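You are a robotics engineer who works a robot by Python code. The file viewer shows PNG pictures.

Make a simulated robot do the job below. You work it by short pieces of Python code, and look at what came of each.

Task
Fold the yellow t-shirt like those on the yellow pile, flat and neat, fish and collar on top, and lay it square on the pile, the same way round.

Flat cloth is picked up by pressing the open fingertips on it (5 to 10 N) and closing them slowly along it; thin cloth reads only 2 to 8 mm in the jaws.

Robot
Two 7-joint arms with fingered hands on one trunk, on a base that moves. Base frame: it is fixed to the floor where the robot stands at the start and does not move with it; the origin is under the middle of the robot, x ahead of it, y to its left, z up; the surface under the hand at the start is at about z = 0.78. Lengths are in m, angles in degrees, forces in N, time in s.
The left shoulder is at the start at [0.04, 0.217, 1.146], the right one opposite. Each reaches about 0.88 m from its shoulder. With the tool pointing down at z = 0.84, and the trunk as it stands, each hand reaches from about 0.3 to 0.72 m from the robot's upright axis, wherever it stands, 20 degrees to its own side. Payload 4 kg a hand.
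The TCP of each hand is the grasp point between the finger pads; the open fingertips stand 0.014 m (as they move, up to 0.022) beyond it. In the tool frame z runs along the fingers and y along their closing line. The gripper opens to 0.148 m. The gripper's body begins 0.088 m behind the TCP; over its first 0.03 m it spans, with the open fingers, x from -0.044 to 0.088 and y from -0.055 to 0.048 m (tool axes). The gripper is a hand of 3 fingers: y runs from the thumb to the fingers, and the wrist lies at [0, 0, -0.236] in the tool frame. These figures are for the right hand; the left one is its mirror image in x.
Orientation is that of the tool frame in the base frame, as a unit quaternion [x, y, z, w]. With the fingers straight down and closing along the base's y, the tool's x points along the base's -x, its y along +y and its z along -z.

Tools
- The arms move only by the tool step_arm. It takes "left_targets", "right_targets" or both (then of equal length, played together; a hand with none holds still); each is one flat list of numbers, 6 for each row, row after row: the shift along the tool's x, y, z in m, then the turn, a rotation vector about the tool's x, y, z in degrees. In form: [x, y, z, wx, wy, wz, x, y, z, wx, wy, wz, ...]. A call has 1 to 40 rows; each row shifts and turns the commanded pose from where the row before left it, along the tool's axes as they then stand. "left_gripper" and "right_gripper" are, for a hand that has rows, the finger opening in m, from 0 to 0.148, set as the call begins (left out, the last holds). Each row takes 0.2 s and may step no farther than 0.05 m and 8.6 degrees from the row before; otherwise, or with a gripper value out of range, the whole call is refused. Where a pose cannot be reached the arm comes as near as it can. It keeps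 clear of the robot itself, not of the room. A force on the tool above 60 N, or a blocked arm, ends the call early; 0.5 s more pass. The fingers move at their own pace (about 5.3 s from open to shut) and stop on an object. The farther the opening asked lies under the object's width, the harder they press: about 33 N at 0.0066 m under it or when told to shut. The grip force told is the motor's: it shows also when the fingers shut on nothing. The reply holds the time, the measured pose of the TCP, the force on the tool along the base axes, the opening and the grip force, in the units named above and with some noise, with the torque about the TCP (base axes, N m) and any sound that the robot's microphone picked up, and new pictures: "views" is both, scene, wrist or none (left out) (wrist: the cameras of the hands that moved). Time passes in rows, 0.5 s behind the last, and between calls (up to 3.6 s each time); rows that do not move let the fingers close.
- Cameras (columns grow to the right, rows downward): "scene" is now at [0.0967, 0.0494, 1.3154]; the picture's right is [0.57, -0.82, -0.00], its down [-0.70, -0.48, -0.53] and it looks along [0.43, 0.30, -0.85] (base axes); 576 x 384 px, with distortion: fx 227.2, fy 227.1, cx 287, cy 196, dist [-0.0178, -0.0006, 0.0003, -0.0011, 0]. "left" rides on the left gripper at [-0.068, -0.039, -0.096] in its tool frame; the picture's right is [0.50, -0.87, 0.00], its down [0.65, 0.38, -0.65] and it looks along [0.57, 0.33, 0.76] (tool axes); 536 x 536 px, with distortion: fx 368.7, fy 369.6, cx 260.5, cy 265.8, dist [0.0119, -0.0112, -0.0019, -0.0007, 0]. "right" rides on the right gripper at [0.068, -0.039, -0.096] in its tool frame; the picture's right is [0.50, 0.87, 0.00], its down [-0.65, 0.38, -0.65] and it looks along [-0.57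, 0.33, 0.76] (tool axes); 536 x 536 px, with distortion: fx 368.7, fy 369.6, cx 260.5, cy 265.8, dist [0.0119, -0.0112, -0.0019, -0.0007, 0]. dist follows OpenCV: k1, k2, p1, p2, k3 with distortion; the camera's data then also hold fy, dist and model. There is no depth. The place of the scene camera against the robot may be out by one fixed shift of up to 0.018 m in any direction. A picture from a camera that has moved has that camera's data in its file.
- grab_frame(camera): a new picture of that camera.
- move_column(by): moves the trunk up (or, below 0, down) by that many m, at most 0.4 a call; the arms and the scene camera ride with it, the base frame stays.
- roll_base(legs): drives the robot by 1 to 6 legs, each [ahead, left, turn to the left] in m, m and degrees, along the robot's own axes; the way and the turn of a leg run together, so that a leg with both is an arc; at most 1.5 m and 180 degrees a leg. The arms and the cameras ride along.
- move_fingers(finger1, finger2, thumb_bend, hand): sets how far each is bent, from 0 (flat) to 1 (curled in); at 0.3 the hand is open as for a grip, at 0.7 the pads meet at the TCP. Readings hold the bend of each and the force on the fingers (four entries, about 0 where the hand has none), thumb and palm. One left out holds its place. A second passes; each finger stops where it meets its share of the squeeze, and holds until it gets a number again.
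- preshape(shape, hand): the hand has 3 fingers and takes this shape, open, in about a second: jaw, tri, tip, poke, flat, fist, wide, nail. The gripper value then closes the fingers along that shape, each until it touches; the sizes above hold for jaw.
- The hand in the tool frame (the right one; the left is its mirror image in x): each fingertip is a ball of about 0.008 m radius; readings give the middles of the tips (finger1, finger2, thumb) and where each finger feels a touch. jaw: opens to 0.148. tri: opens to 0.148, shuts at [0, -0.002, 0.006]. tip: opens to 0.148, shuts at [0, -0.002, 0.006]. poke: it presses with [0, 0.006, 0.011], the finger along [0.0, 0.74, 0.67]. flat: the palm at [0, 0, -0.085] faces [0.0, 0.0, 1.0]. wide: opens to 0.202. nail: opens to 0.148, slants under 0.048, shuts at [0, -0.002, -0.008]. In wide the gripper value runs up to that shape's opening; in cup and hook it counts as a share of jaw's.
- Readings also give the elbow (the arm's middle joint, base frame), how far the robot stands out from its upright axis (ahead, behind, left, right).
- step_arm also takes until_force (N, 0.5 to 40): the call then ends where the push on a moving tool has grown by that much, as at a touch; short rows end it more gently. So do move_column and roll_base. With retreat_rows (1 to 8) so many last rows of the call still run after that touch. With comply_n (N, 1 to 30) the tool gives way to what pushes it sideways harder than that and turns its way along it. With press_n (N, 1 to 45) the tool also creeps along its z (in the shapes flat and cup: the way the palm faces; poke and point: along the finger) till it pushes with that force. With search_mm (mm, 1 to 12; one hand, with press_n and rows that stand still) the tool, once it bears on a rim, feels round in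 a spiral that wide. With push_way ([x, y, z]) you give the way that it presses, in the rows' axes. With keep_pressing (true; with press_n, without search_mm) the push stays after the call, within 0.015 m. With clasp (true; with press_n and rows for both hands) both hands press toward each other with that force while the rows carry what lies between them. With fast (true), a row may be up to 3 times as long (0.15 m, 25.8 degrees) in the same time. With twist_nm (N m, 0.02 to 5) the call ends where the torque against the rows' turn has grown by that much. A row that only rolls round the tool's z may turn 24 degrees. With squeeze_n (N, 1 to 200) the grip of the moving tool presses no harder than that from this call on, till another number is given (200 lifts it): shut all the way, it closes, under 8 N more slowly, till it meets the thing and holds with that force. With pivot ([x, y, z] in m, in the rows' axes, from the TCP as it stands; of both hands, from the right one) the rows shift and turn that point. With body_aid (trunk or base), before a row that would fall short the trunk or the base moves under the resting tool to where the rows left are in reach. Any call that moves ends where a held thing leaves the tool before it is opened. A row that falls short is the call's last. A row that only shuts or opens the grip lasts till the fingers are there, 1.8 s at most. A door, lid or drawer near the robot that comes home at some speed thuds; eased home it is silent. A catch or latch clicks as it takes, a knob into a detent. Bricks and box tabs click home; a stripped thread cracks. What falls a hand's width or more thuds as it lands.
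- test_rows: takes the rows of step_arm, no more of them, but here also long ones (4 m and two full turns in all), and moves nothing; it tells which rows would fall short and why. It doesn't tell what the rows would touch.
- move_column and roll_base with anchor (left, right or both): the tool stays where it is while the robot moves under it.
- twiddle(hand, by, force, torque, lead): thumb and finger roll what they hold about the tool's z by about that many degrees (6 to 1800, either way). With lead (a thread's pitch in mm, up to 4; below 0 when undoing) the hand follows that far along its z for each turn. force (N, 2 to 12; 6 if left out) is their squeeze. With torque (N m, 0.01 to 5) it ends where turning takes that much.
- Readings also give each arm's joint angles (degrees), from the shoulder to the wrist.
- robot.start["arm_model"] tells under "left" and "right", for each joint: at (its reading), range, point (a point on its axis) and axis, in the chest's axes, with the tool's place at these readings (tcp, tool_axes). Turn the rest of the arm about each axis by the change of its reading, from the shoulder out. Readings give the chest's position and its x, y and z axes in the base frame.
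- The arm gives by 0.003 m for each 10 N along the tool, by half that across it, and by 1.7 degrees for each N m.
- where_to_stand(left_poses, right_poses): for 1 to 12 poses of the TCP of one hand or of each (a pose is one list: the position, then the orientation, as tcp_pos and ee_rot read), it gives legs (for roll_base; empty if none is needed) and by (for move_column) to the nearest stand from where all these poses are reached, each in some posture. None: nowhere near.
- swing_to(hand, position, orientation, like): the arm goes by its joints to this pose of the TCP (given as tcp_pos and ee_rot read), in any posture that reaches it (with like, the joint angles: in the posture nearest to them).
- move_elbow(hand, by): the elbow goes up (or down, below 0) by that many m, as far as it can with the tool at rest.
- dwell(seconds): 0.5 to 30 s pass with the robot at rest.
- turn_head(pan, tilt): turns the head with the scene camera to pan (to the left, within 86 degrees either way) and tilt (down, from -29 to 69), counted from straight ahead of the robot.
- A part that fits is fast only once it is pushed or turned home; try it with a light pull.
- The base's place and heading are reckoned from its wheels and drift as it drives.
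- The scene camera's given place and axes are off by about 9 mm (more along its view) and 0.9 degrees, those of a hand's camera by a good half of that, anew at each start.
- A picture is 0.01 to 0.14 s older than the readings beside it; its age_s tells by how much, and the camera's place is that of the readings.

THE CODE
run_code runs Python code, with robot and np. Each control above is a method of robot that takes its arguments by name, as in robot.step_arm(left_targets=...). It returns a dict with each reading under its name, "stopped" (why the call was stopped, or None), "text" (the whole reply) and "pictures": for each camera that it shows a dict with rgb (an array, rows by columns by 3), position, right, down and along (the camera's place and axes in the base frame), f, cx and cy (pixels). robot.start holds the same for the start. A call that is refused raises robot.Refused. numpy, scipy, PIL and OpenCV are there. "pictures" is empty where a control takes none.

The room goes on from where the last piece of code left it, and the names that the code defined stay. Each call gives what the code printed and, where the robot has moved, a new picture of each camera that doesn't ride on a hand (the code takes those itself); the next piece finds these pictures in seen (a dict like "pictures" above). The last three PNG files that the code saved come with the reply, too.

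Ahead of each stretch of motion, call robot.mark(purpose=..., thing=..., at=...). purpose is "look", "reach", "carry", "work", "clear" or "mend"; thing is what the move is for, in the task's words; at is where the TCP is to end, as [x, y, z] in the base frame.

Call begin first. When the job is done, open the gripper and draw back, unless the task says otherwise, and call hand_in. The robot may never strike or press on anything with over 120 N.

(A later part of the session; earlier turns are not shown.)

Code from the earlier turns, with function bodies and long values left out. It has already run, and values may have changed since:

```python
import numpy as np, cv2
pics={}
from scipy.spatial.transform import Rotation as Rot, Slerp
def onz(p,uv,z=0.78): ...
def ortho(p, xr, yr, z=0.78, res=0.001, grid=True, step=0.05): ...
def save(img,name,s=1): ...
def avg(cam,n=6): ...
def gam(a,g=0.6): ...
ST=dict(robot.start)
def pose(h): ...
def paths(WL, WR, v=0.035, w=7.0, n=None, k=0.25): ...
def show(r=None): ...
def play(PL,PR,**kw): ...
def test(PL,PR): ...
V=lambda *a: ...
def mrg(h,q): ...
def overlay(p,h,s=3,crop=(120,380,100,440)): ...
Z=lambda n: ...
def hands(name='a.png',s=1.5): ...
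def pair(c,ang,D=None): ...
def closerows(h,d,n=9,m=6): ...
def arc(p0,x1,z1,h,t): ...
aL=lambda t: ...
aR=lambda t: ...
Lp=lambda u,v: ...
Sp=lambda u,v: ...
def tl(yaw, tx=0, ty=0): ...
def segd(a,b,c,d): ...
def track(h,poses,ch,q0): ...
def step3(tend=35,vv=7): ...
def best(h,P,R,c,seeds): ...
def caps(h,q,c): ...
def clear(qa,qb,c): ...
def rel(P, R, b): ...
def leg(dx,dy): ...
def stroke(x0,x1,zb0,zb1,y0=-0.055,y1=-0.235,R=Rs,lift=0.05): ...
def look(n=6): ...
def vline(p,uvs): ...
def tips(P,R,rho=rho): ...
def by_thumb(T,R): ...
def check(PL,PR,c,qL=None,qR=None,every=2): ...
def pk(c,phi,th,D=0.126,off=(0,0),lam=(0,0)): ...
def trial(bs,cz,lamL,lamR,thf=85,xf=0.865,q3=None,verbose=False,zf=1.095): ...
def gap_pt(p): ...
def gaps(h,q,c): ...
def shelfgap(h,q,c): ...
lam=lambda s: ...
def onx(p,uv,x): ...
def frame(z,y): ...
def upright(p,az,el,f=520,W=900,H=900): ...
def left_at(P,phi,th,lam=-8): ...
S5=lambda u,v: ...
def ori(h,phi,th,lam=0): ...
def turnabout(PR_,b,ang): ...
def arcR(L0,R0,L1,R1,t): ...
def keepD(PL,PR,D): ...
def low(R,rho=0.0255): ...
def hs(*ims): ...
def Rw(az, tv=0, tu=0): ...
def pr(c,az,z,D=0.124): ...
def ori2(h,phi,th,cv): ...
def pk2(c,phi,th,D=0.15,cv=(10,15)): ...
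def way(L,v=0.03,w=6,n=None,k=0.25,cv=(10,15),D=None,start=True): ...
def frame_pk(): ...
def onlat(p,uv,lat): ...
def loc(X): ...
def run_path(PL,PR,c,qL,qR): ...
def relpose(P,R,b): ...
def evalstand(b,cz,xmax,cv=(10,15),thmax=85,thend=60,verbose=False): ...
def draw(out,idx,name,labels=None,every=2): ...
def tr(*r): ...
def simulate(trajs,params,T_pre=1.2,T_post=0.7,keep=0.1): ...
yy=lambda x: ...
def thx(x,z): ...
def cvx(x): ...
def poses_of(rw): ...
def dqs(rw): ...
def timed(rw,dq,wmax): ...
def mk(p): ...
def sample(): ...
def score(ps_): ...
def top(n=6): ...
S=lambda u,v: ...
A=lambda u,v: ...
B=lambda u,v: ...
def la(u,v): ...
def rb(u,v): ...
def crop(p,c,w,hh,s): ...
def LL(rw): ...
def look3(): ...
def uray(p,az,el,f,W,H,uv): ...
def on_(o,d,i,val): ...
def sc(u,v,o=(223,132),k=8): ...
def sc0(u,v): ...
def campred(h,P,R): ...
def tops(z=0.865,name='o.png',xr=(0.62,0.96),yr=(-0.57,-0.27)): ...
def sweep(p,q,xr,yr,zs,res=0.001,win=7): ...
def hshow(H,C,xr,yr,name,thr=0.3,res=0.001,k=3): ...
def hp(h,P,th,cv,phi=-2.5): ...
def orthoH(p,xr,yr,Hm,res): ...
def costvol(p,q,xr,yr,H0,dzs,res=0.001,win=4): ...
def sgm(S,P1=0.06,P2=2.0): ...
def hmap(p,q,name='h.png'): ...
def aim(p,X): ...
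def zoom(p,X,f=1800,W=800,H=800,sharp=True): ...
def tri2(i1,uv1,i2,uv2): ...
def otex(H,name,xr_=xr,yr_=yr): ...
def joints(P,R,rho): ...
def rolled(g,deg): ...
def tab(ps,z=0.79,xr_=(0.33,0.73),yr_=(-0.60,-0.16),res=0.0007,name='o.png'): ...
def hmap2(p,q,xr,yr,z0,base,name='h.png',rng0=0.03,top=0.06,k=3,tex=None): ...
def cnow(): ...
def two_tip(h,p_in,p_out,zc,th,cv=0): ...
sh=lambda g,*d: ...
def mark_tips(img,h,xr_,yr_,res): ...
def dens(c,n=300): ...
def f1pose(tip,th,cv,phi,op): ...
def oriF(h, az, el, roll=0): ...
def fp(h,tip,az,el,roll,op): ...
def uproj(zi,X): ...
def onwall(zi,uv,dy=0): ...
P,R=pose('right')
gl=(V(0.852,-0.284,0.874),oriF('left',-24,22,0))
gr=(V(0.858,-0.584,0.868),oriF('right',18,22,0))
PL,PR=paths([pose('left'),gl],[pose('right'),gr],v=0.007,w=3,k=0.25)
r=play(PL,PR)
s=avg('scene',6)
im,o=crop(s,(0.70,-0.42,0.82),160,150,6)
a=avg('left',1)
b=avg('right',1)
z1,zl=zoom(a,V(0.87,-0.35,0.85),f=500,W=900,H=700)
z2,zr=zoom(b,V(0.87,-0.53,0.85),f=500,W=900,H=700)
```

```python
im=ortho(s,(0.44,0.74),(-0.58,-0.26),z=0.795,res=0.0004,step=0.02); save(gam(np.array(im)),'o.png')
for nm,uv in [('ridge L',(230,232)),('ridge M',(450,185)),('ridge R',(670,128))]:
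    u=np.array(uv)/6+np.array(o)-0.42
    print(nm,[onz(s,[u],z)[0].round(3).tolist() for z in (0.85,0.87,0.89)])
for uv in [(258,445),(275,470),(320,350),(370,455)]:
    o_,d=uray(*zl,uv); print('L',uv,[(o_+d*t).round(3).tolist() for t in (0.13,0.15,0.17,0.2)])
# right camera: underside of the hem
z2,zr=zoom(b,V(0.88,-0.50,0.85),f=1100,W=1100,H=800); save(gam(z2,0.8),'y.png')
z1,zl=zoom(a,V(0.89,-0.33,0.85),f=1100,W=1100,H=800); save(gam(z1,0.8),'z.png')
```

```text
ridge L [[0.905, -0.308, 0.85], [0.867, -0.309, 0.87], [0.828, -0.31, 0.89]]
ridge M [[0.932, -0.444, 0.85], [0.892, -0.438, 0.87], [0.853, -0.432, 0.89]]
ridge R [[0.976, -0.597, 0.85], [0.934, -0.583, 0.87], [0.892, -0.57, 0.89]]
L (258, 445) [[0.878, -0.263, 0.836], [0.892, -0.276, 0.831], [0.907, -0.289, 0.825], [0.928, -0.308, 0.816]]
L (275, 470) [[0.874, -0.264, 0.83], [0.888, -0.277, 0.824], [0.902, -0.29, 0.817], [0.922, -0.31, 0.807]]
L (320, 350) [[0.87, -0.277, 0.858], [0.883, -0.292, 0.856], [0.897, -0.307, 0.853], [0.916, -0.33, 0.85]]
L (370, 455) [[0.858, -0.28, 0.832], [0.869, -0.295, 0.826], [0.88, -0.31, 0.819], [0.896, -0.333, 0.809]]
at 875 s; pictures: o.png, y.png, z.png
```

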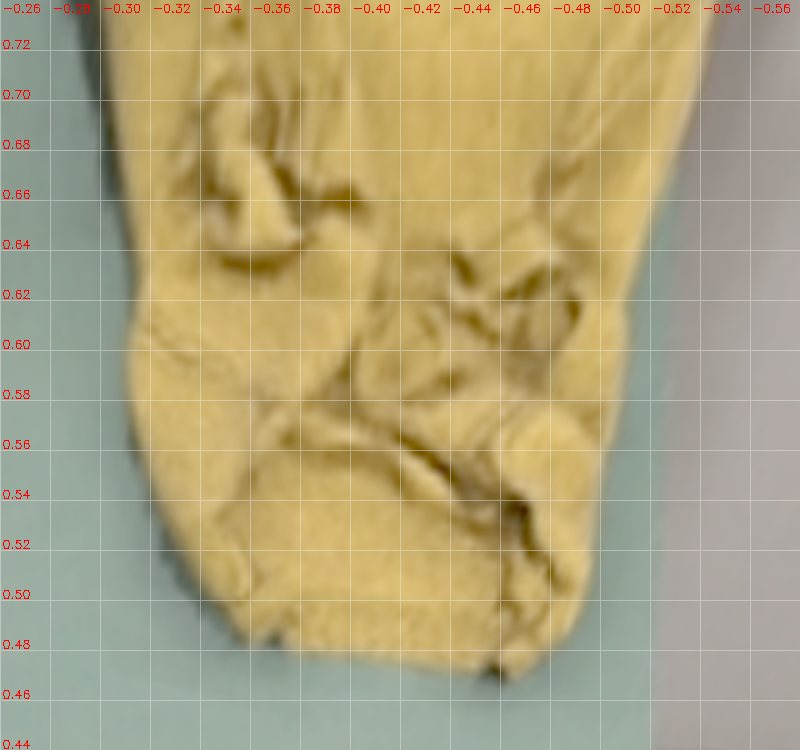

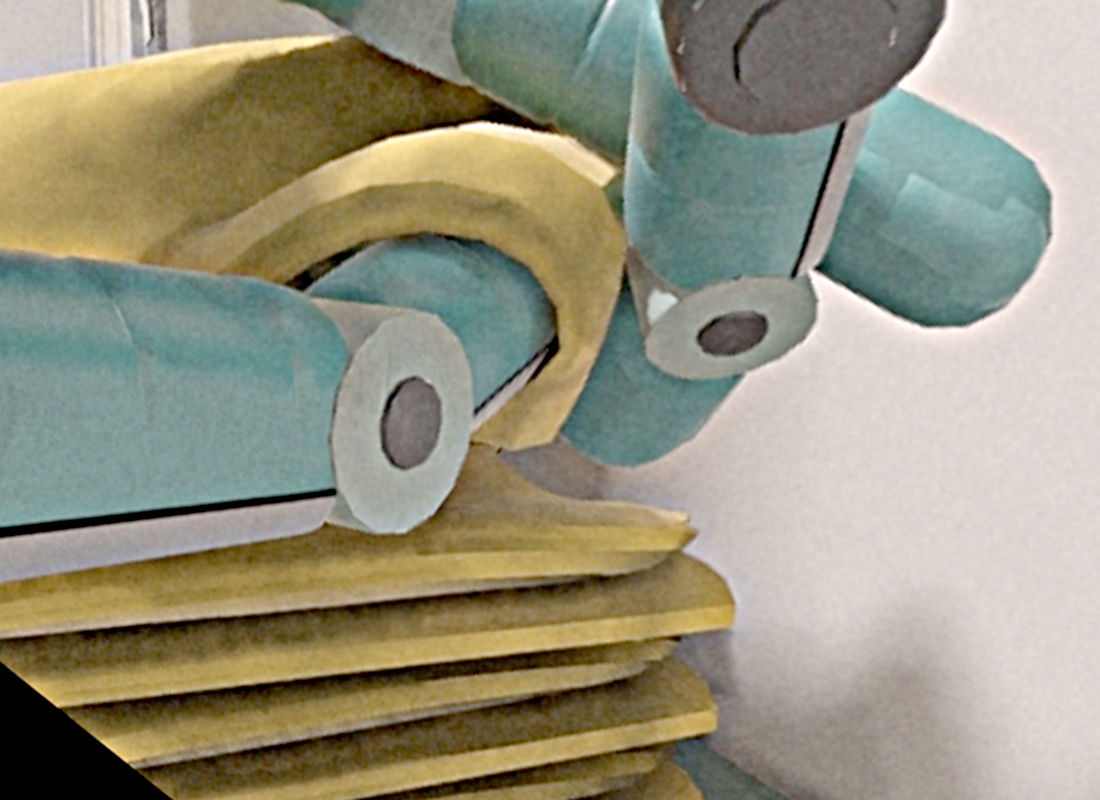

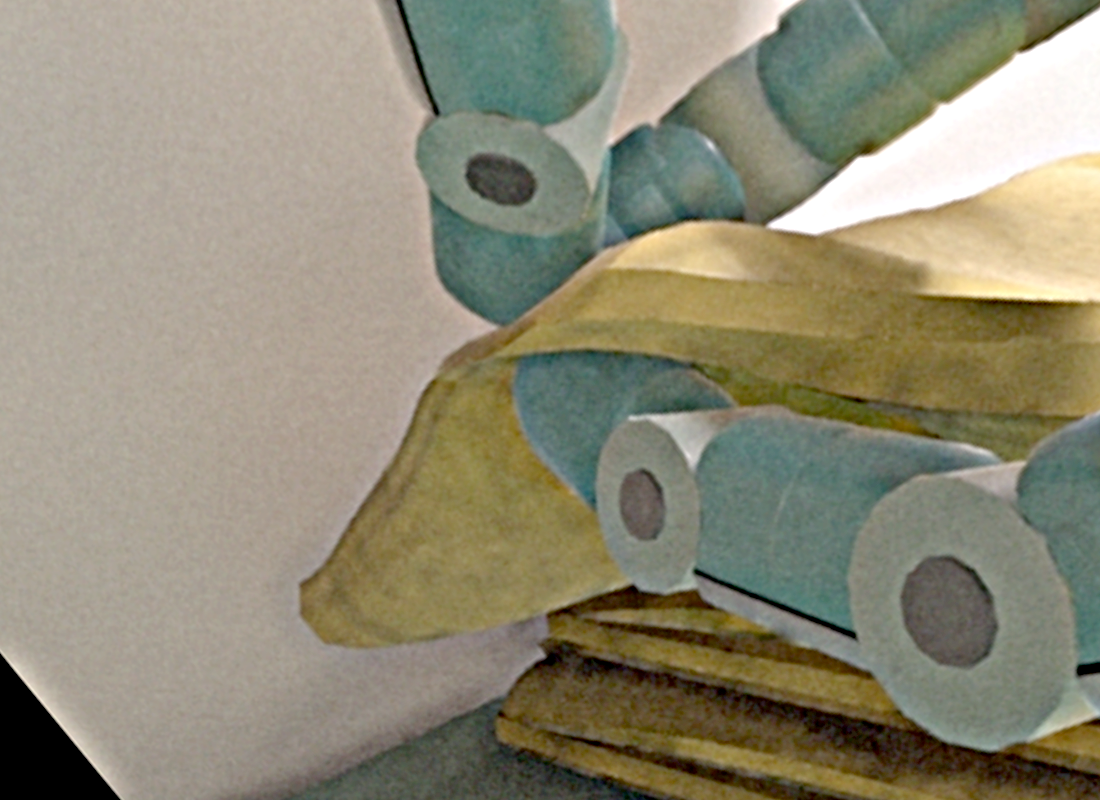

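```python
g=pose('right'); gr=(V(0.853,-0.580,0.880),oriF('right',22,20,0))
_,PR=paths(None,[g,gr],n=9); PR+=[PR[-1]]*4
robot.mark(purpose='mend',thing='right hem corner of the yellow t-shirt',at=[0.853,-0.58,0.88])
r=play(None,PR,right_gripper=0.032); show(r)
print(ST['right_fingertips'],ST['right_bend'])
s=avg('scene',6); im,o=crop(s,(0.78,-0.44,0.84),140,110,7); save(im,'s.png'); print(o)
b=avg('right',3)
z2,zr=zoom(b,V(0.86,-0.56,0.86),f=700,W=1100,H=800)
P,R=pose('right');T=R.apply(np.array(ST['right_fingertips']))+P; u=uproj(zr,T[0])[0]; cv2.circle(z2,(int(u[0]),int(u[1])),8,(255,0,0),2); print(T.round(3))
save(gam(z2,0.8),'y.png')
```

```text
stopped: None t 878.1
left [0.8526, -0.2835, 0.8738] z-axis [ 0.85 -0.37 -0.38] F [-2.4, -2.4, 2.1] open 0.0 grip 33.0 q [66.0, 14.9, -54.2, 57.6, 42.0, -39.8, -85.8] elb [0.412, -0.046, 0.937]
right [0.8503, -0.5797, 0.8817] z-axis [ 0.87  0.35 -0.35] F [1.1, 0.1, -0.2] open 0.0316 grip 0.1 q [73.5, 21.5, -60.9, 35.2, -85.7, 30.3, 9.7] elb [0.361, -0.657, 0.981]
base [0.0134, -0.2952, -5.3] chest [0.0186, -0.2989, 1.0661]
   left_mean force : [-2.27, -2.16, 1.88]
   right_mean force : [1.24, 0.59, 0.41]
   right joints allow a turn about the tool's z of : [170.0, -180.0]
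[[0.0218, 0.0114, 0.0057], [-0.0203, 0.0125, 0.0059], [0.0003, -0.0236, 0.006]] [0.61, 0.61, 0.62]
(206, 75)
[[ 0.848 -0.582  0.857]
 [ 0.851 -0.557  0.89 ]
 [ 0.867 -0.595  0.89 ]]
at 878 s; pictures: scene, s.png, y.png
```

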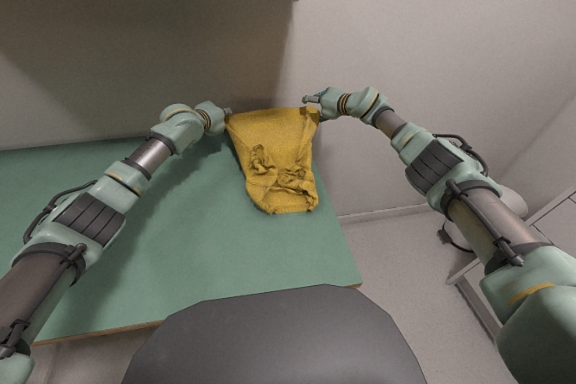

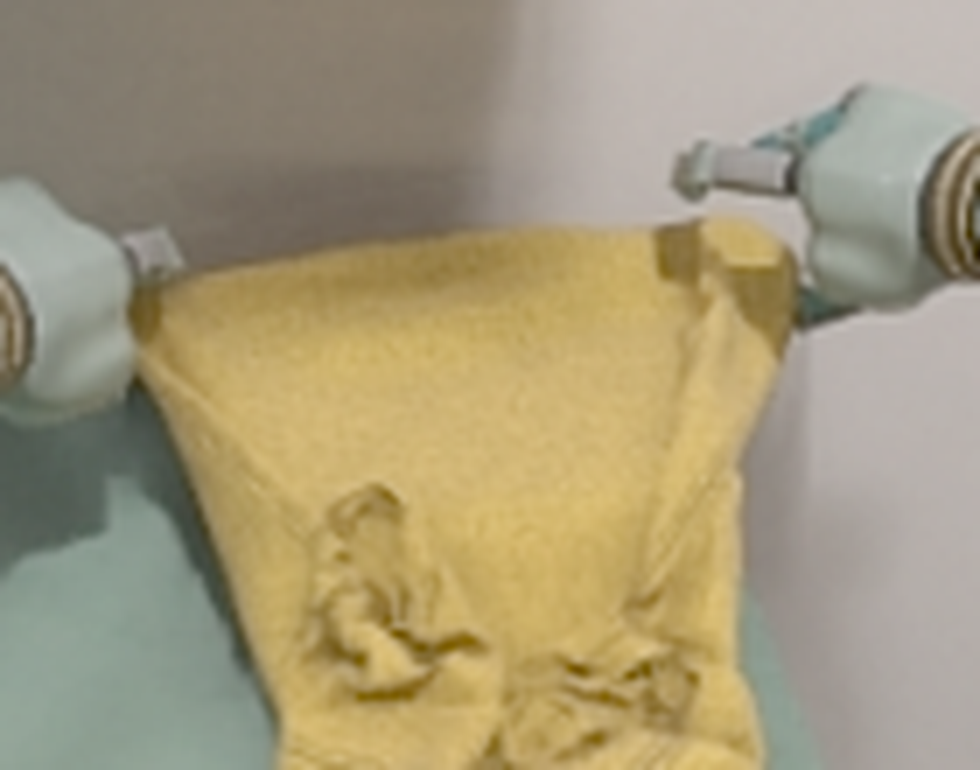

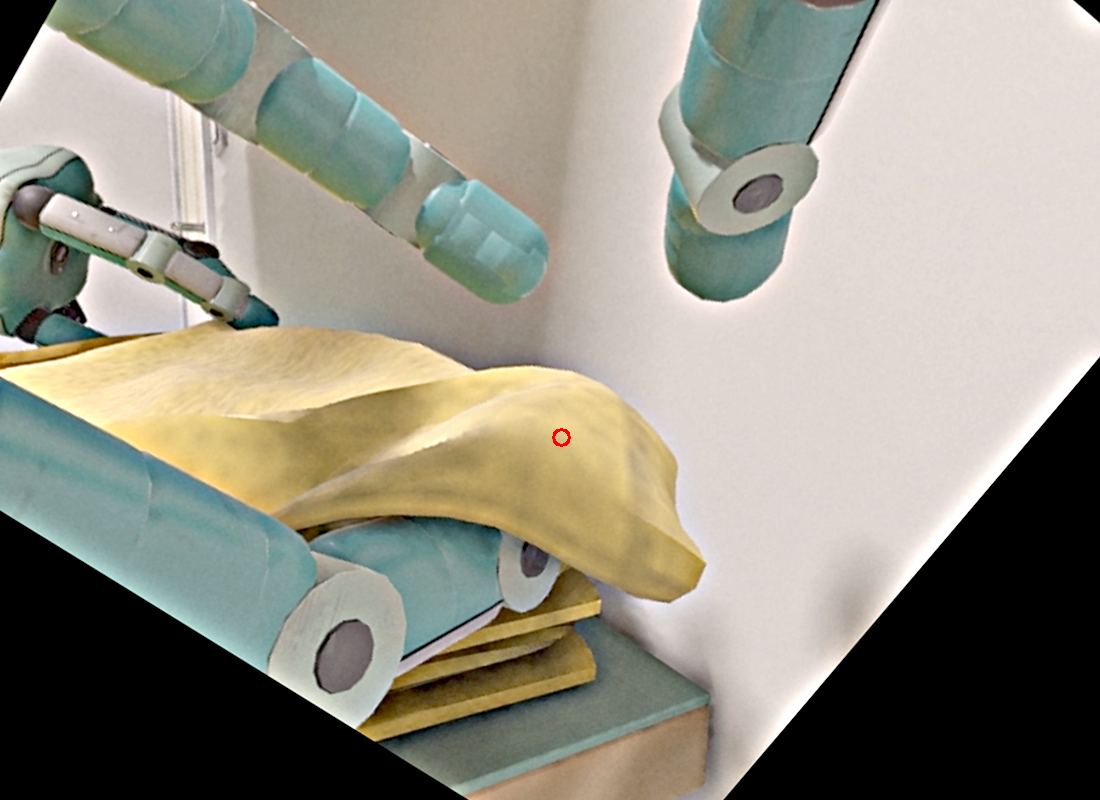

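```python
PR=[]; n=7
for i in range(1,n+1):
    f=i/n
    PR.append(fp('right',V(0.848+0.002*f,-0.582-0.004*f,0.857+0.006*f),22,20,0,0.032*(1-f)))
PR+=[PR[-1]]*3
robot.mark(purpose='reach',thing='right hem corner of the yellow t-shirt',at=[float(x) for x in PR[-1][0]])
r=play(None,PR,right_gripper=0.0,squeeze_n=12); show(r)
print(ST['right_fingertips'],ST['right_bend'])
WL=[pose('left'),(V(0.852,-0.276,0.872),oriF('left',-24,22,-10)),(V(0.851,-0.310,0.891),oriF('left',-22,24,-38)),(V(0.850,-0.345,0.906),oriF('left',-20,26,-65)),(V(0.850,-0.398,0.878),oriF('left',-18,28,-100))]
WR=[pose('right'),(V(0.858,-0.584,0.874),oriF('right',20,21,-10)),(V(0.863,-0.558,0.884),oriF('right',18,23,-38)),(V(0.866,-0.531,0.893),oriF('right',16,25,-65)),(V(0.866,-0.490,0.876),oriF('right',13,27,-100))]
PL,PR=paths(WL,WR,v=0.009,w=6,k=0.15)
print(len(PL)); test(PL,PR); check(PL,PR,cnow(),None,None,4)
b=avg('right',1); z2,zr=zoom(b,V(0.86,-0.56,0.86),f=700,W=1100,H=800); save(gam(z2,0.8),'y.png')
```

```text
stopped: None t 880.2
left [0.8527, -0.2834, 0.8738] z-axis [ 0.85 -0.37 -0.38] F [-2.4, -2.3, 1.9] open 0.0 grip 32.7 q [66.0, 14.9, -54.2, 57.6, 42.0, -39.8, -85.8] elb [0.412, -0.046, 0.937]
right [0.8479, -0.5873, 0.8719] z-axis [ 0.87  0.35 -0.34] F [0.7, 0.3, 0.8] open 0.0 grip 12.0 q [72.1, 21.6, -58.9, 34.4, -83.8, 30.4, 5.4] elb [0.358, -0.658, 0.975]
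base [0.0134, -0.2952, -5.3] chest [0.0187, -0.2988, 1.0661]
   left_mean force : [-2.29, -2.19, 1.9]
   right_mean force : [0.63, 0.41, 0.97]
   right joints allow a turn about the tool's z of : [170.0, -170.0]
[[0.0088, 0.0062, 0.0093], [-0.0062, 0.0031, 0.0069], [0.0008, -0.0053, 0.0064]] [0.67, 0.7, 0.7]
20
every row is in reach
0 [ 0.852 -0.434  0.873] e 0.000 0.000 shelf 0.193 0.196 arm 0.232 [ 67  15 -56  55  43 -38 -89] [ 73  18 -57  27 -82  32  -3]
4 [ 0.856 -0.43   0.878] e 0.000 0.000 shelf 0.184 0.175 arm 0.210 [  70   16  -64   55   44  -38 -102] [ 76  15 -59  23 -85  31 -18]
8 [ 0.857 -0.435  0.892] e 0.000 0.000 shelf 0.159 0.149 arm 0.149 [  76   12  -72   53   45  -41 -116] [ 78  15 -68  29 -94  28 -21]
12 [ 0.858 -0.439  0.899] e 0.000 0.000 shelf 0.145 0.132 arm 0.091 [  81    7  -80   48   48  -42 -132] [  80   14  -76   32 -103   27  -27]
16 [ 0.858 -0.442  0.888] e 0.000 0.000 shelf 0.154 0.133 arm 0.034 [  83    1  -87   39   51  -39 -151] [  81   12  -83   33 -110   26  -32]
19 [ 0.858 -0.444  0.877] e 0.000 0.000 shelf 0.166 0.140 arm 0.007 [  83   -4  -90   32   52  -36 -161] [  82   11  -86   33 -113   25  -35]
at 880 s; pictures: scene, y.png
```

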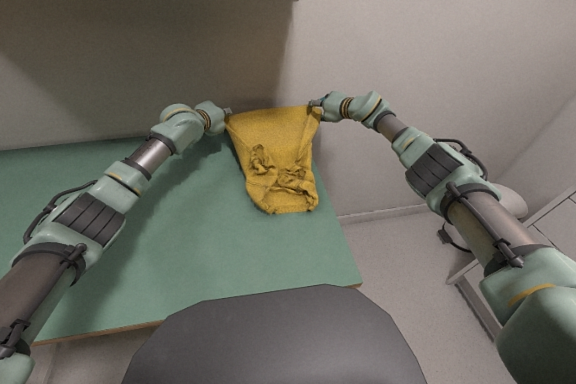

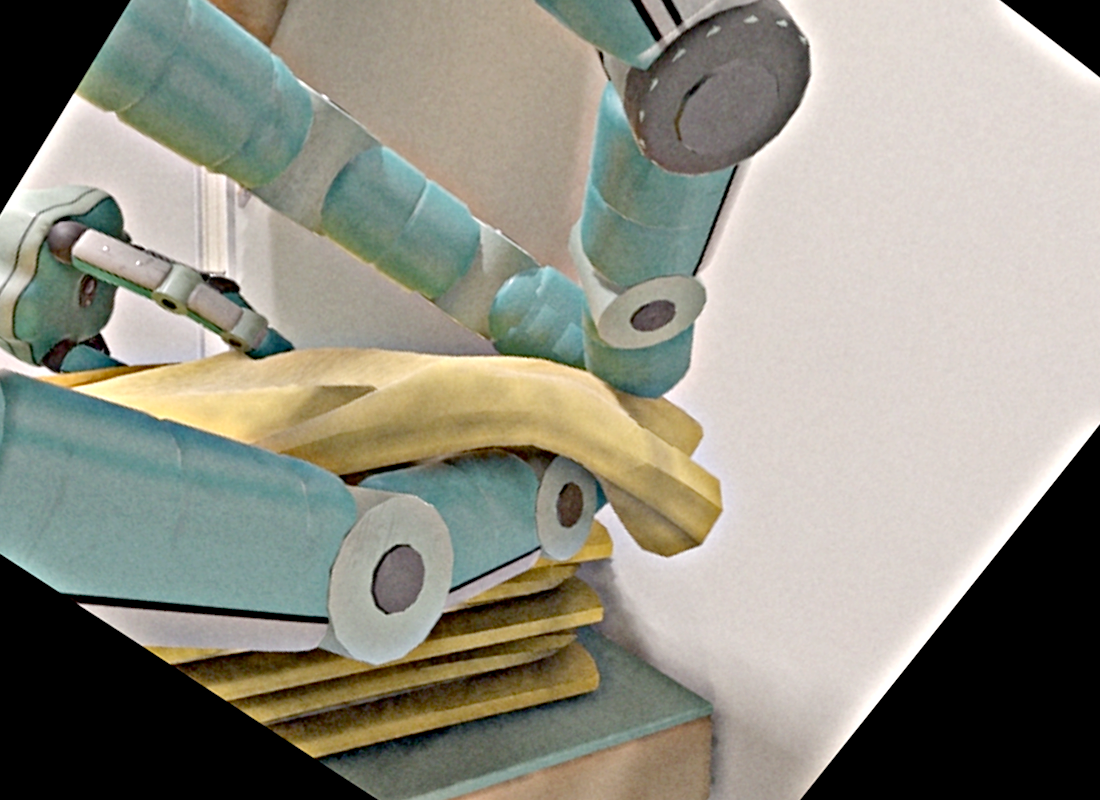

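```python
WL=[pose('left'),(V(0.852,-0.276,0.872),oriF('left',-24,22,-10)),(V(0.851,-0.310,0.891),oriF('left',-25,24,-38)),(V(0.850,-0.345,0.906),oriF('left',-27,26,-65)),(V(0.850,-0.396,0.879),oriF('left',-28,27,-97))]
WR=[pose('right'),(V(0.858,-0.584,0.874),oriF('right',22,21,-10)),(V(0.863,-0.558,0.884),oriF('right',22,22,-38)),(V(0.865,-0.531,0.893),oriF('right',22,23,-65)),(V(0.865,-0.492,0.877),oriF('right',22,24,-97))]
PL,PR=paths(WL,WR,v=0.009,w=6,k=0.15)
print(len(PL)); test(PL,PR); qL,qR=check(PL,PR,cnow(),None,None,6)
print('final clear',clear(qL,qR,cnow()))
if clear(qL,qR,cnow())>0.02:
    robot.mark(purpose='work',thing='sides of the yellow t-shirt',at=[0.857,-0.444,0.878])
    r=play(PL,PR); show(r)
    s=avg('scene',6); im,o=crop(s,(0.70,-0.42,0.82),160,150,6); save(im,'s.png'); print(o)
    a=avg('left',2); b=avg('right',2)
    z1,zl=zoom(a,V(0.86,-0.40,0.85),f=500,W=900,H=800); z2,zr=zoom(b,V(0.86,-0.49,0.85),f=500,W=900,H=800); save(np.hstack([z1,z2]),'z.png')
    pics['k22']=(s,a,b)
```

```text
20
every row is in reach
0 [ 0.852 -0.434  0.873] e 0.000 0.000 shelf 0.193 0.196 arm 0.232 [ 67  15 -56  55  43 -38 -89] [ 73  18 -56  26 -81  33  -6]
6 [ 0.857 -0.433  0.886] e 0.000 0.000 shelf 0.172 0.170 arm 0.184 [  74   15  -69   54   49  -36 -114] [ 79  10 -53  11 -80  37 -46]
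12 [ 0.857 -0.439  0.899] e 0.000 0.000 shelf 0.146 0.145 arm 0.106 [  82   10  -83   47   60  -33 -147] [ 78  12 -61  23 -89  33 -59]
18 [ 0.857 -0.444  0.88 ] e 0.000 0.000 shelf 0.166 0.150 arm 0.030 [  90   -1 -119   35   81  -16 -170] [ 77  10 -65  25 -92  30 -77]
19 [ 0.857 -0.444  0.878] e 0.001 0.000 shelf 0.162 0.151 arm 0.025 [  93   -3 -133   34   90  -11 -170] [ 77   9 -65  25 -93  30 -79]
final clear 0.024769872189289464
stopped: None t 886.0
left [0.8526, -0.3972, 0.8799] z-axis [ 0.78 -0.43 -0.45] F [-1.9, -1.2, 2.1] open 0.0 grip 32.7 q [88.9, 0.1, -112.1, 36.1, 75.7, -18.8, -171.6] elb [0.433, -0.146, 1.048]
right [0.8656, -0.4915, 0.8774] z-axis [ 0.85  0.35 -0.41] F [0.1, -0.4, 1.2] open 0.0 grip 11.9 q [77.3, 12.2, -69.0, 30.9, -94.8, 28.3, -70.8] elb [0.383, -0.599, 0.997]
base [0.0134, -0.2952, -5.3] chest [0.0188, -0.2989, 1.0653]
   left joints allow a turn about the tool's z of : [0.0, -360.0]
   right joints allow a turn about the tool's z of : [250.0, -100.0]
(195, 75)
at 887 s; pictures: scene, s.png, z.png
```

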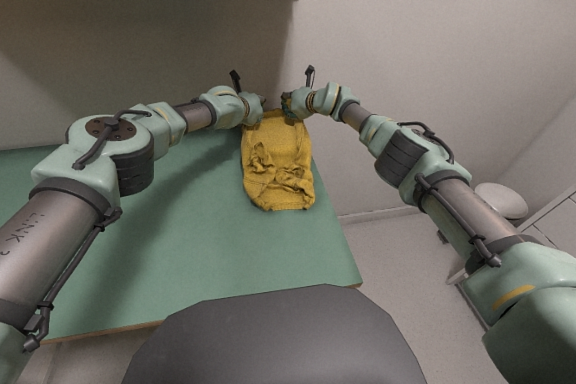

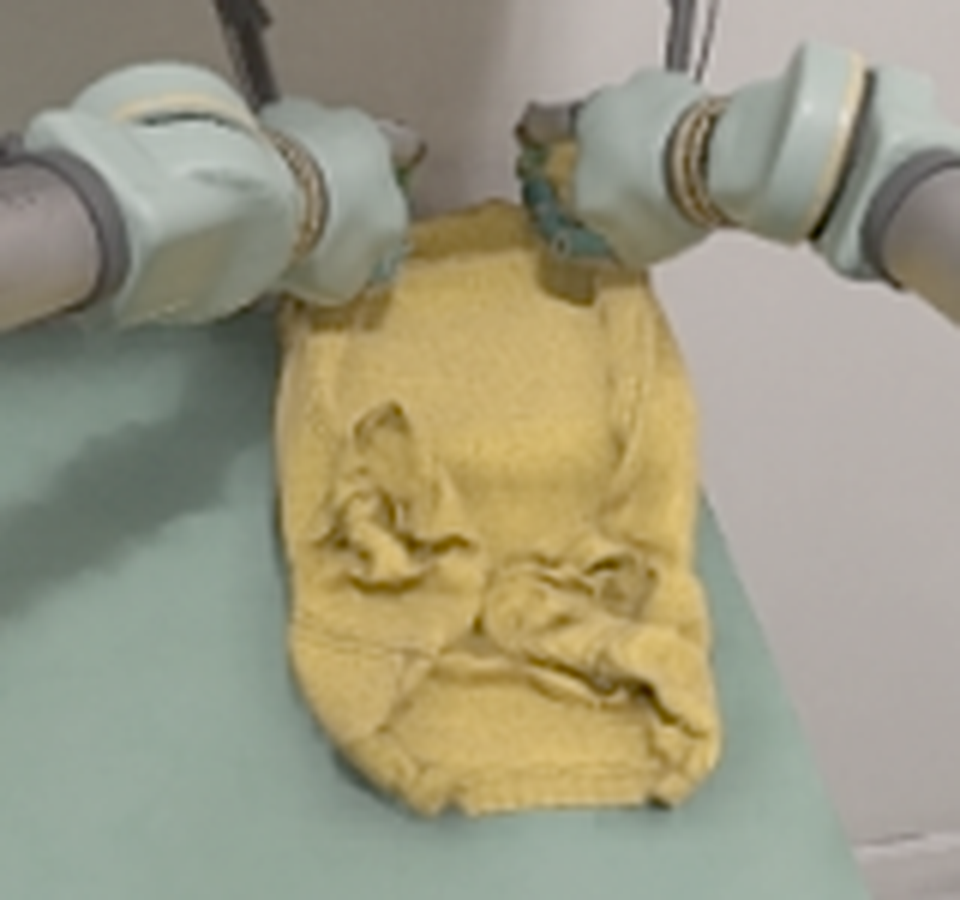

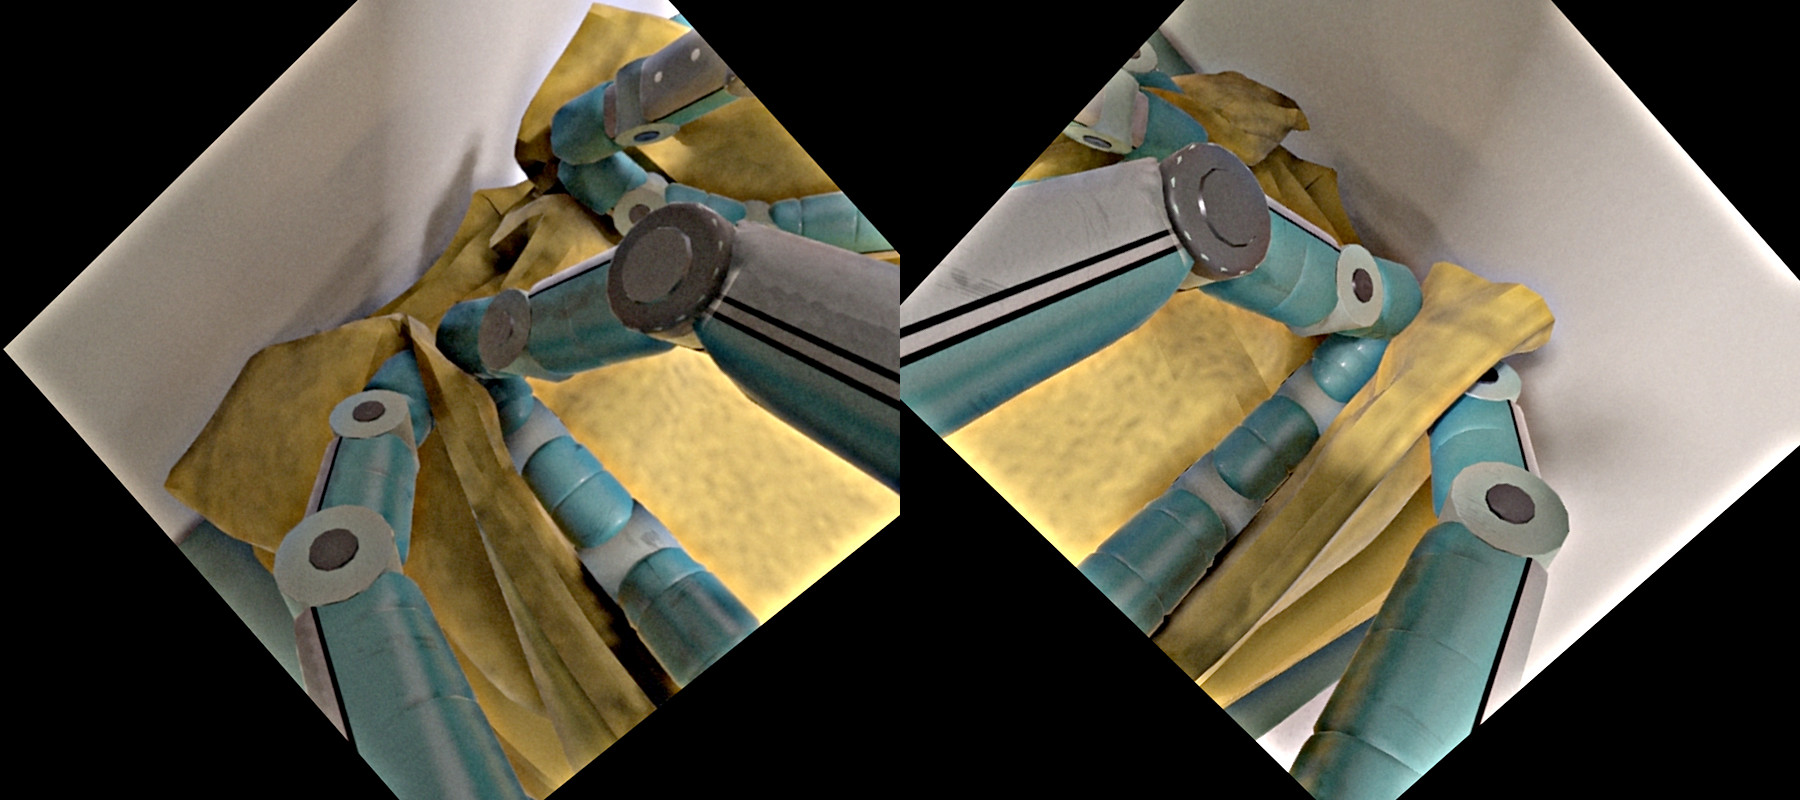

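```python
def pile_poly(c=(0.79,-0.432),yaw=-4.7,z=0.85):
    Rz=Rot.from_euler('z',yaw,degrees=True)
    pts=np.array([[-0.115,0.1],[0.107,0.098],[0.123,0.055],[0.10,0],[0.123,-0.055],[0.107,-0.098],[-0.115,-0.1],[-0.115,0.1]])
    return Rz.apply(np.c_[pts,np.zeros(len(pts))])+V(c[0],c[1],z)
def orth2(p,xr,yr,z,res=0.0004,poly=True,dy=0):
    im=gam(np.array(ortho(p,xr,yr,z=z,res=res,step=0.02))).copy()
    if poly:
        Q=pile_poly(); q=np.c_[(yr[1]-Q[:,1]-dy)/res,(xr[1]-Q[:,0])/res].astype(np.int32); cv2.polylines(im,[q],False,(0,0,255),1)
    return im
save(orth2(s,(0.60,0.96),(-0.60,-0.28),0.852,dy=0.003),'o.png')
save(np.hstack([orth2(a,(0.74,0.96),(-0.52,-0.28),0.858,res=0.0003),orth2(b,(0.74,0.96),(-0.60,-0.36),0.858,res=0.0003)]),'z.png')
```

```text
at 887 s; pictures: o.png, z.png
```

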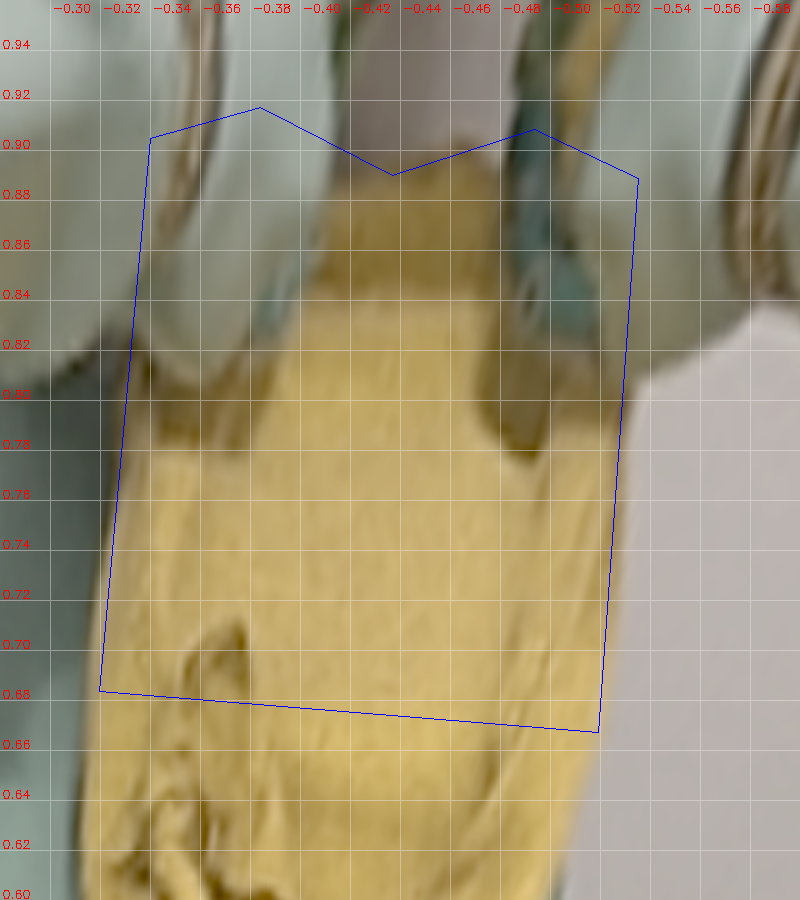

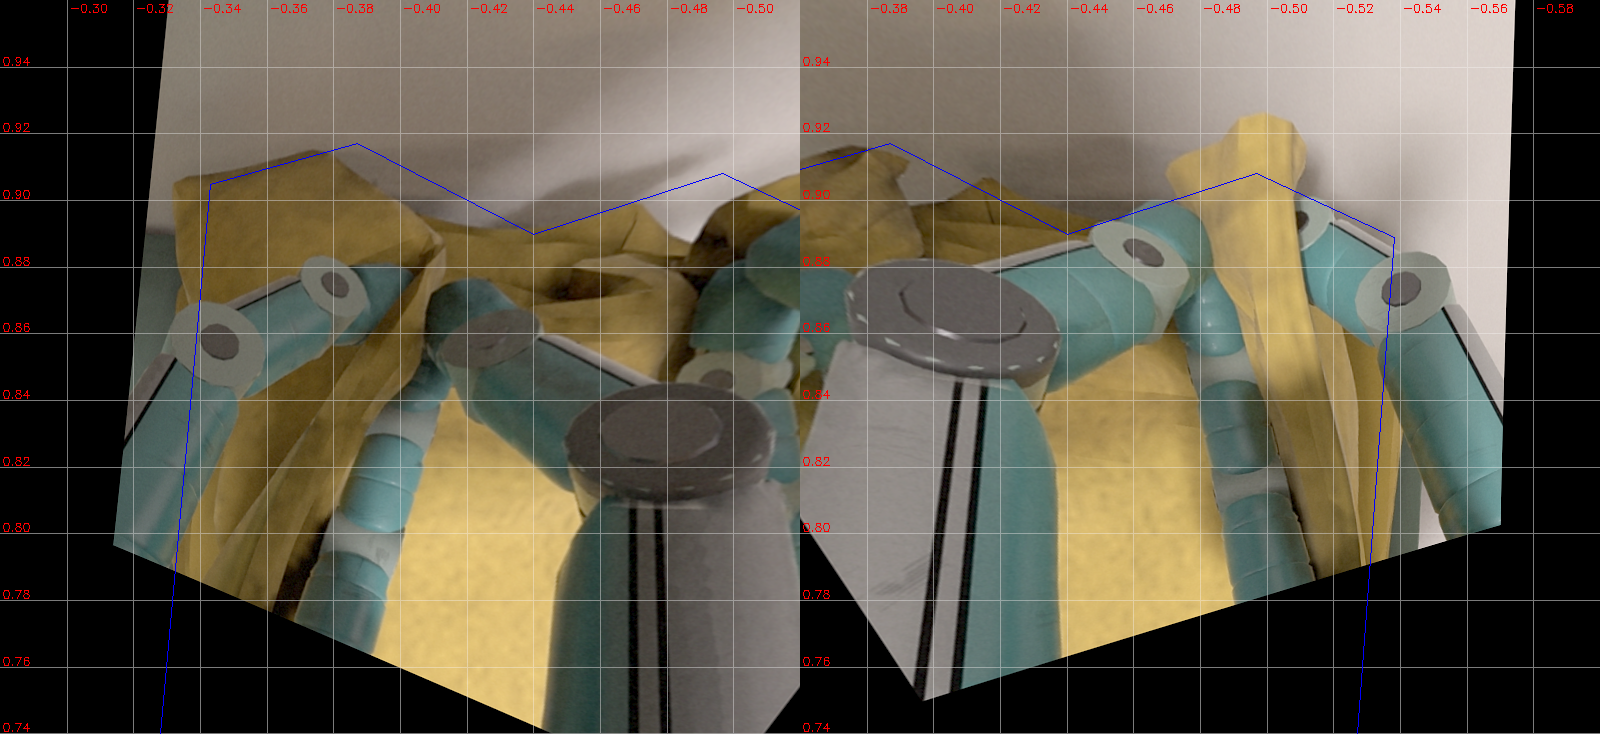

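```python
g1=(V(0.860,-0.481,0.876),oriF('right',22,27,-115))
_,PR=paths(None,[pose('right'),g1],v=0.006,w=5)
test(None,PR)
robot.mark(purpose='work',thing='right side of the yellow t-shirt',at=[0.86,-0.481,0.876])
r=play(None,PR)
W=[pose('right'),(V(0.852,-0.474,0.888),oriF('right',22,29,-118)),(V(0.838,-0.470,0.915),oriF('right',22,32,-110)),(V(0.79,-0.50,0.96),oriF('right',20,40,-85))]
_,P1=paths(None,W[:2],n=6,k=0.1); _,P2=paths(None,W[1:],v=0.012,w=5,k=0.2); PR=P1+P2
test(None,PR)
robot.mark(purpose='clear',thing='right side of the yellow t-shirt',at=[0.79,-0.50,0.96])
r=play(None,PR,right_gripper=0.05); show(r)
s=avg('scene',6); im,o=crop(s,(0.70,-0.42,0.82),160,150,6); save(im,'s.png'); print(o)
a=avg('left',2); b=avg('right',3)
z1,zl=zoom(a,V(0.86,-0.45,0.85),f=500,W=900,H=800); z2,zr=zoom(b,V(0.83,-0.47,0.85),f=700,W=900,H=800); save(np.hstack([z1,z2]),'z.png')
pics['k23']=(s,a,b)
```

```text
every row is in reach
every row is in reach
stopped: None t 894.3
left [0.8525, -0.397, 0.8797] z-axis [ 0.78 -0.43 -0.45] F [-1.9, -1.9, 2.1] open 0.0 grip 33.0 q [89.3, 0.1, -113.4, 36.1, 76.9, -18.3, -171.7] elb [0.433, -0.146, 1.049]
right [0.7893, -0.5001, 0.9599] z-axis [ 0.72  0.26 -0.64] F [0.8, 0.4, -0.1] open 0.0493 grip 0.0 q [92.4, 25.5, -84.5, 61.9, -117.9, 55.7, -24.9] elb [0.362, -0.678, 1.084]
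base [0.0134, -0.2952, -5.3] chest [0.0188, -0.2992, 1.0653]
   right joints allow a turn about the tool's z of : [220.0, -150.0]
(195, 75)
at 894 s; pictures: scene, s.png, z.png
```

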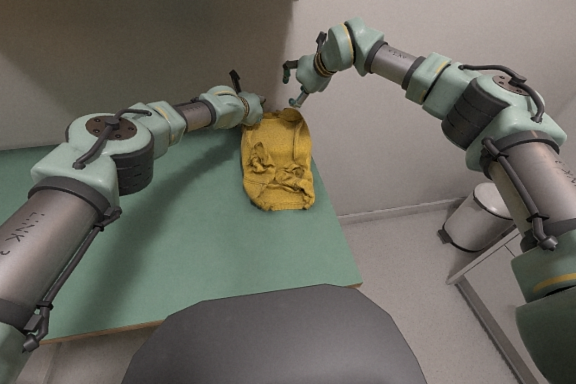

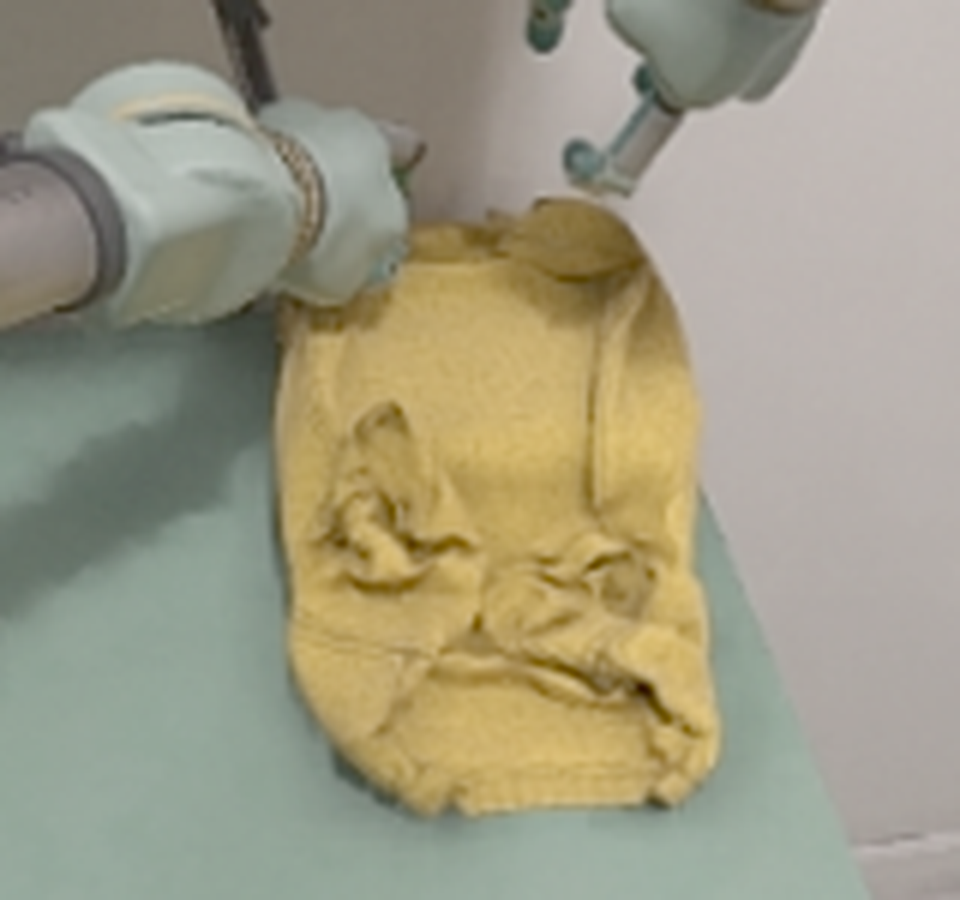

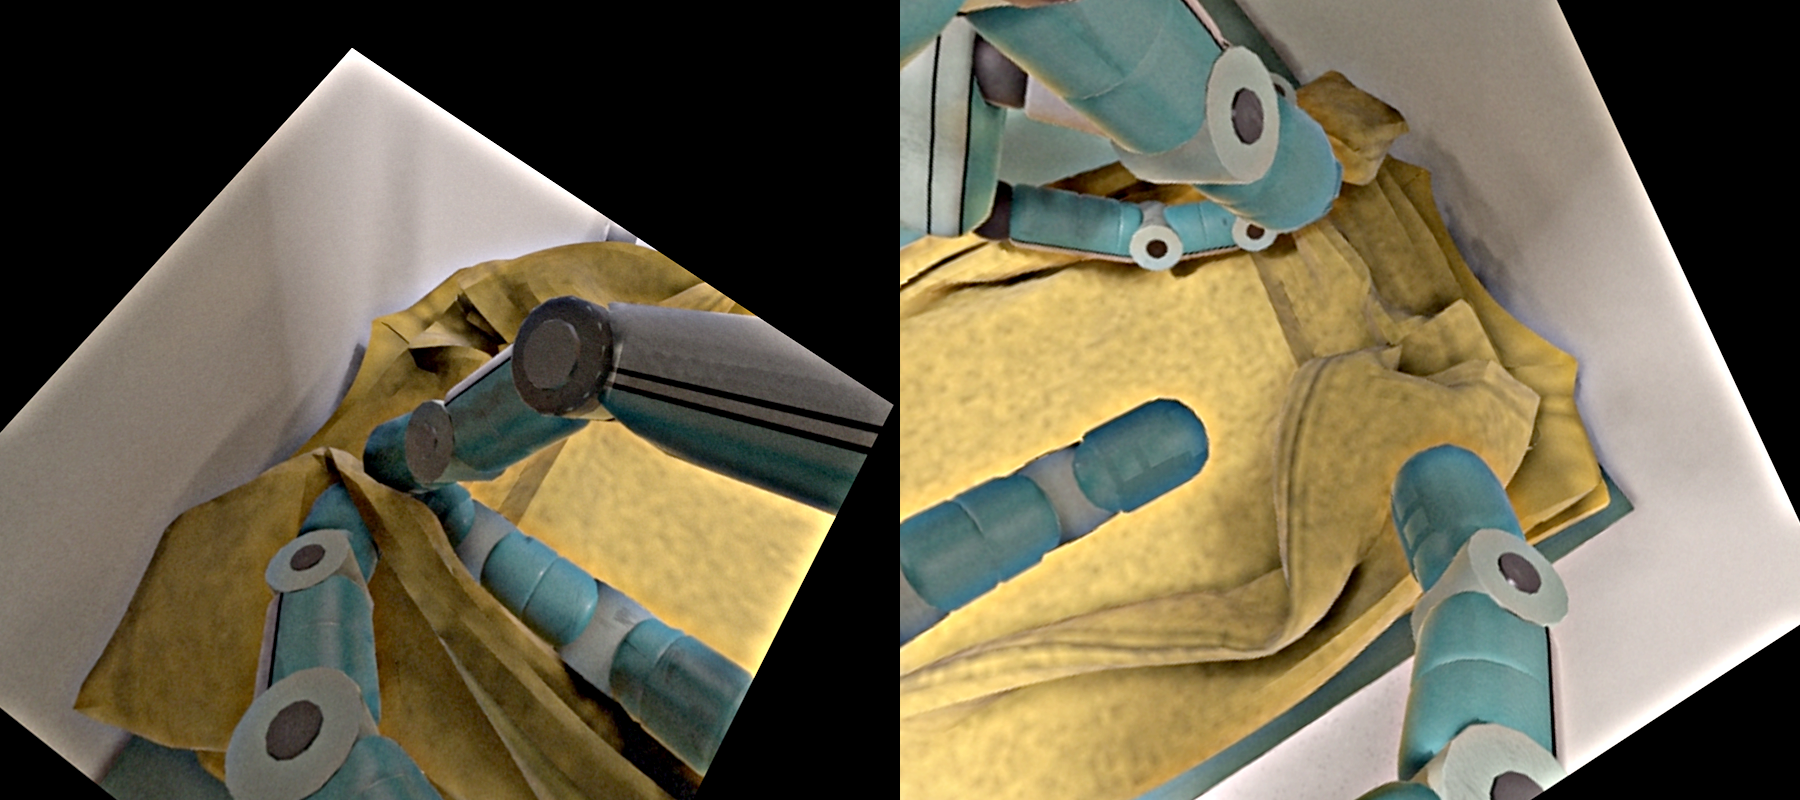

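```python
g1=(V(0.852,-0.412,0.875),oriF('left',-24,27,-100))
PL,_=paths([pose('left'),g1],None,v=0.006,w=5)
test(PL,None)
robot.mark(purpose='work',thing='left side of the yellow t-shirt',at=[0.852,-0.412,0.875])
r=play(PL,None)
W=[pose('left'),(V(0.851,-0.424,0.887),oriF('left',-22,28,-100)),(V(0.848,-0.428,0.915),oriF('left',-20,31,-95)),(V(0.79,-0.365,0.96),oriF('left',-20,40,-70))]
P1,_=paths(W[:2],None,n=6,k=0.1); P2,_=paths(W[1:],None,v=0.012,w=5,k=0.2); PL=P1+P2
test(PL,None); qL,qR=check(PL,[pose('right')]*len(PL),cnow(),None,None,3)
```

```text
every row is in reach
every row is in reach
0 [ 0.821 -0.457  0.918] e 0.000 0.000 shelf 0.172 0.020 arm 0.043 [  88   -7 -116   27   77  -21 -170] [  92   24  -84   59 -117   55  -27]
3 [ 0.82  -0.46   0.921] e 0.001 0.000 shelf 0.163 0.020 arm 0.033 [  90  -10 -128   25   90  -19 -170] [  92   24  -84   59 -117   55  -27]
6 [ 0.82  -0.463  0.926] e 0.003 0.000 shelf 0.151 0.020 arm 0.023 [  90  -10 -125   24   90  -23 -170] [  92   24  -84   59 -117   55  -27]
9 [ 0.818 -0.464  0.939] e 0.002 0.000 shelf 0.113 0.020 arm 0.007 [  91  -11 -112   21   90  -34 -170] [  92   24  -84   59 -117   55  -27]
12 [ 0.812 -0.458  0.95 ] e 0.000 0.000 shelf 0.080 0.020 arm 0.009 [  96   -7 -110   30   90  -41 -156] [  92   24  -84   59 -117   55  -27]
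15 [ 0.8   -0.445  0.958] e 0.000 0.000 shelf 0.056 0.020 arm 0.027 [ 102    1 -113   48   89  -46 -136] [  92   24  -84   59 -117   55  -27]
18 [ 0.79  -0.432  0.96 ] e 0.000 0.000 shelf 0.047 0.020 arm 0.051 [ 105    7 -114   59   89  -48 -125] [  92   24  -84   59 -117   55  -27]
at 896 s; pictures: scene
```

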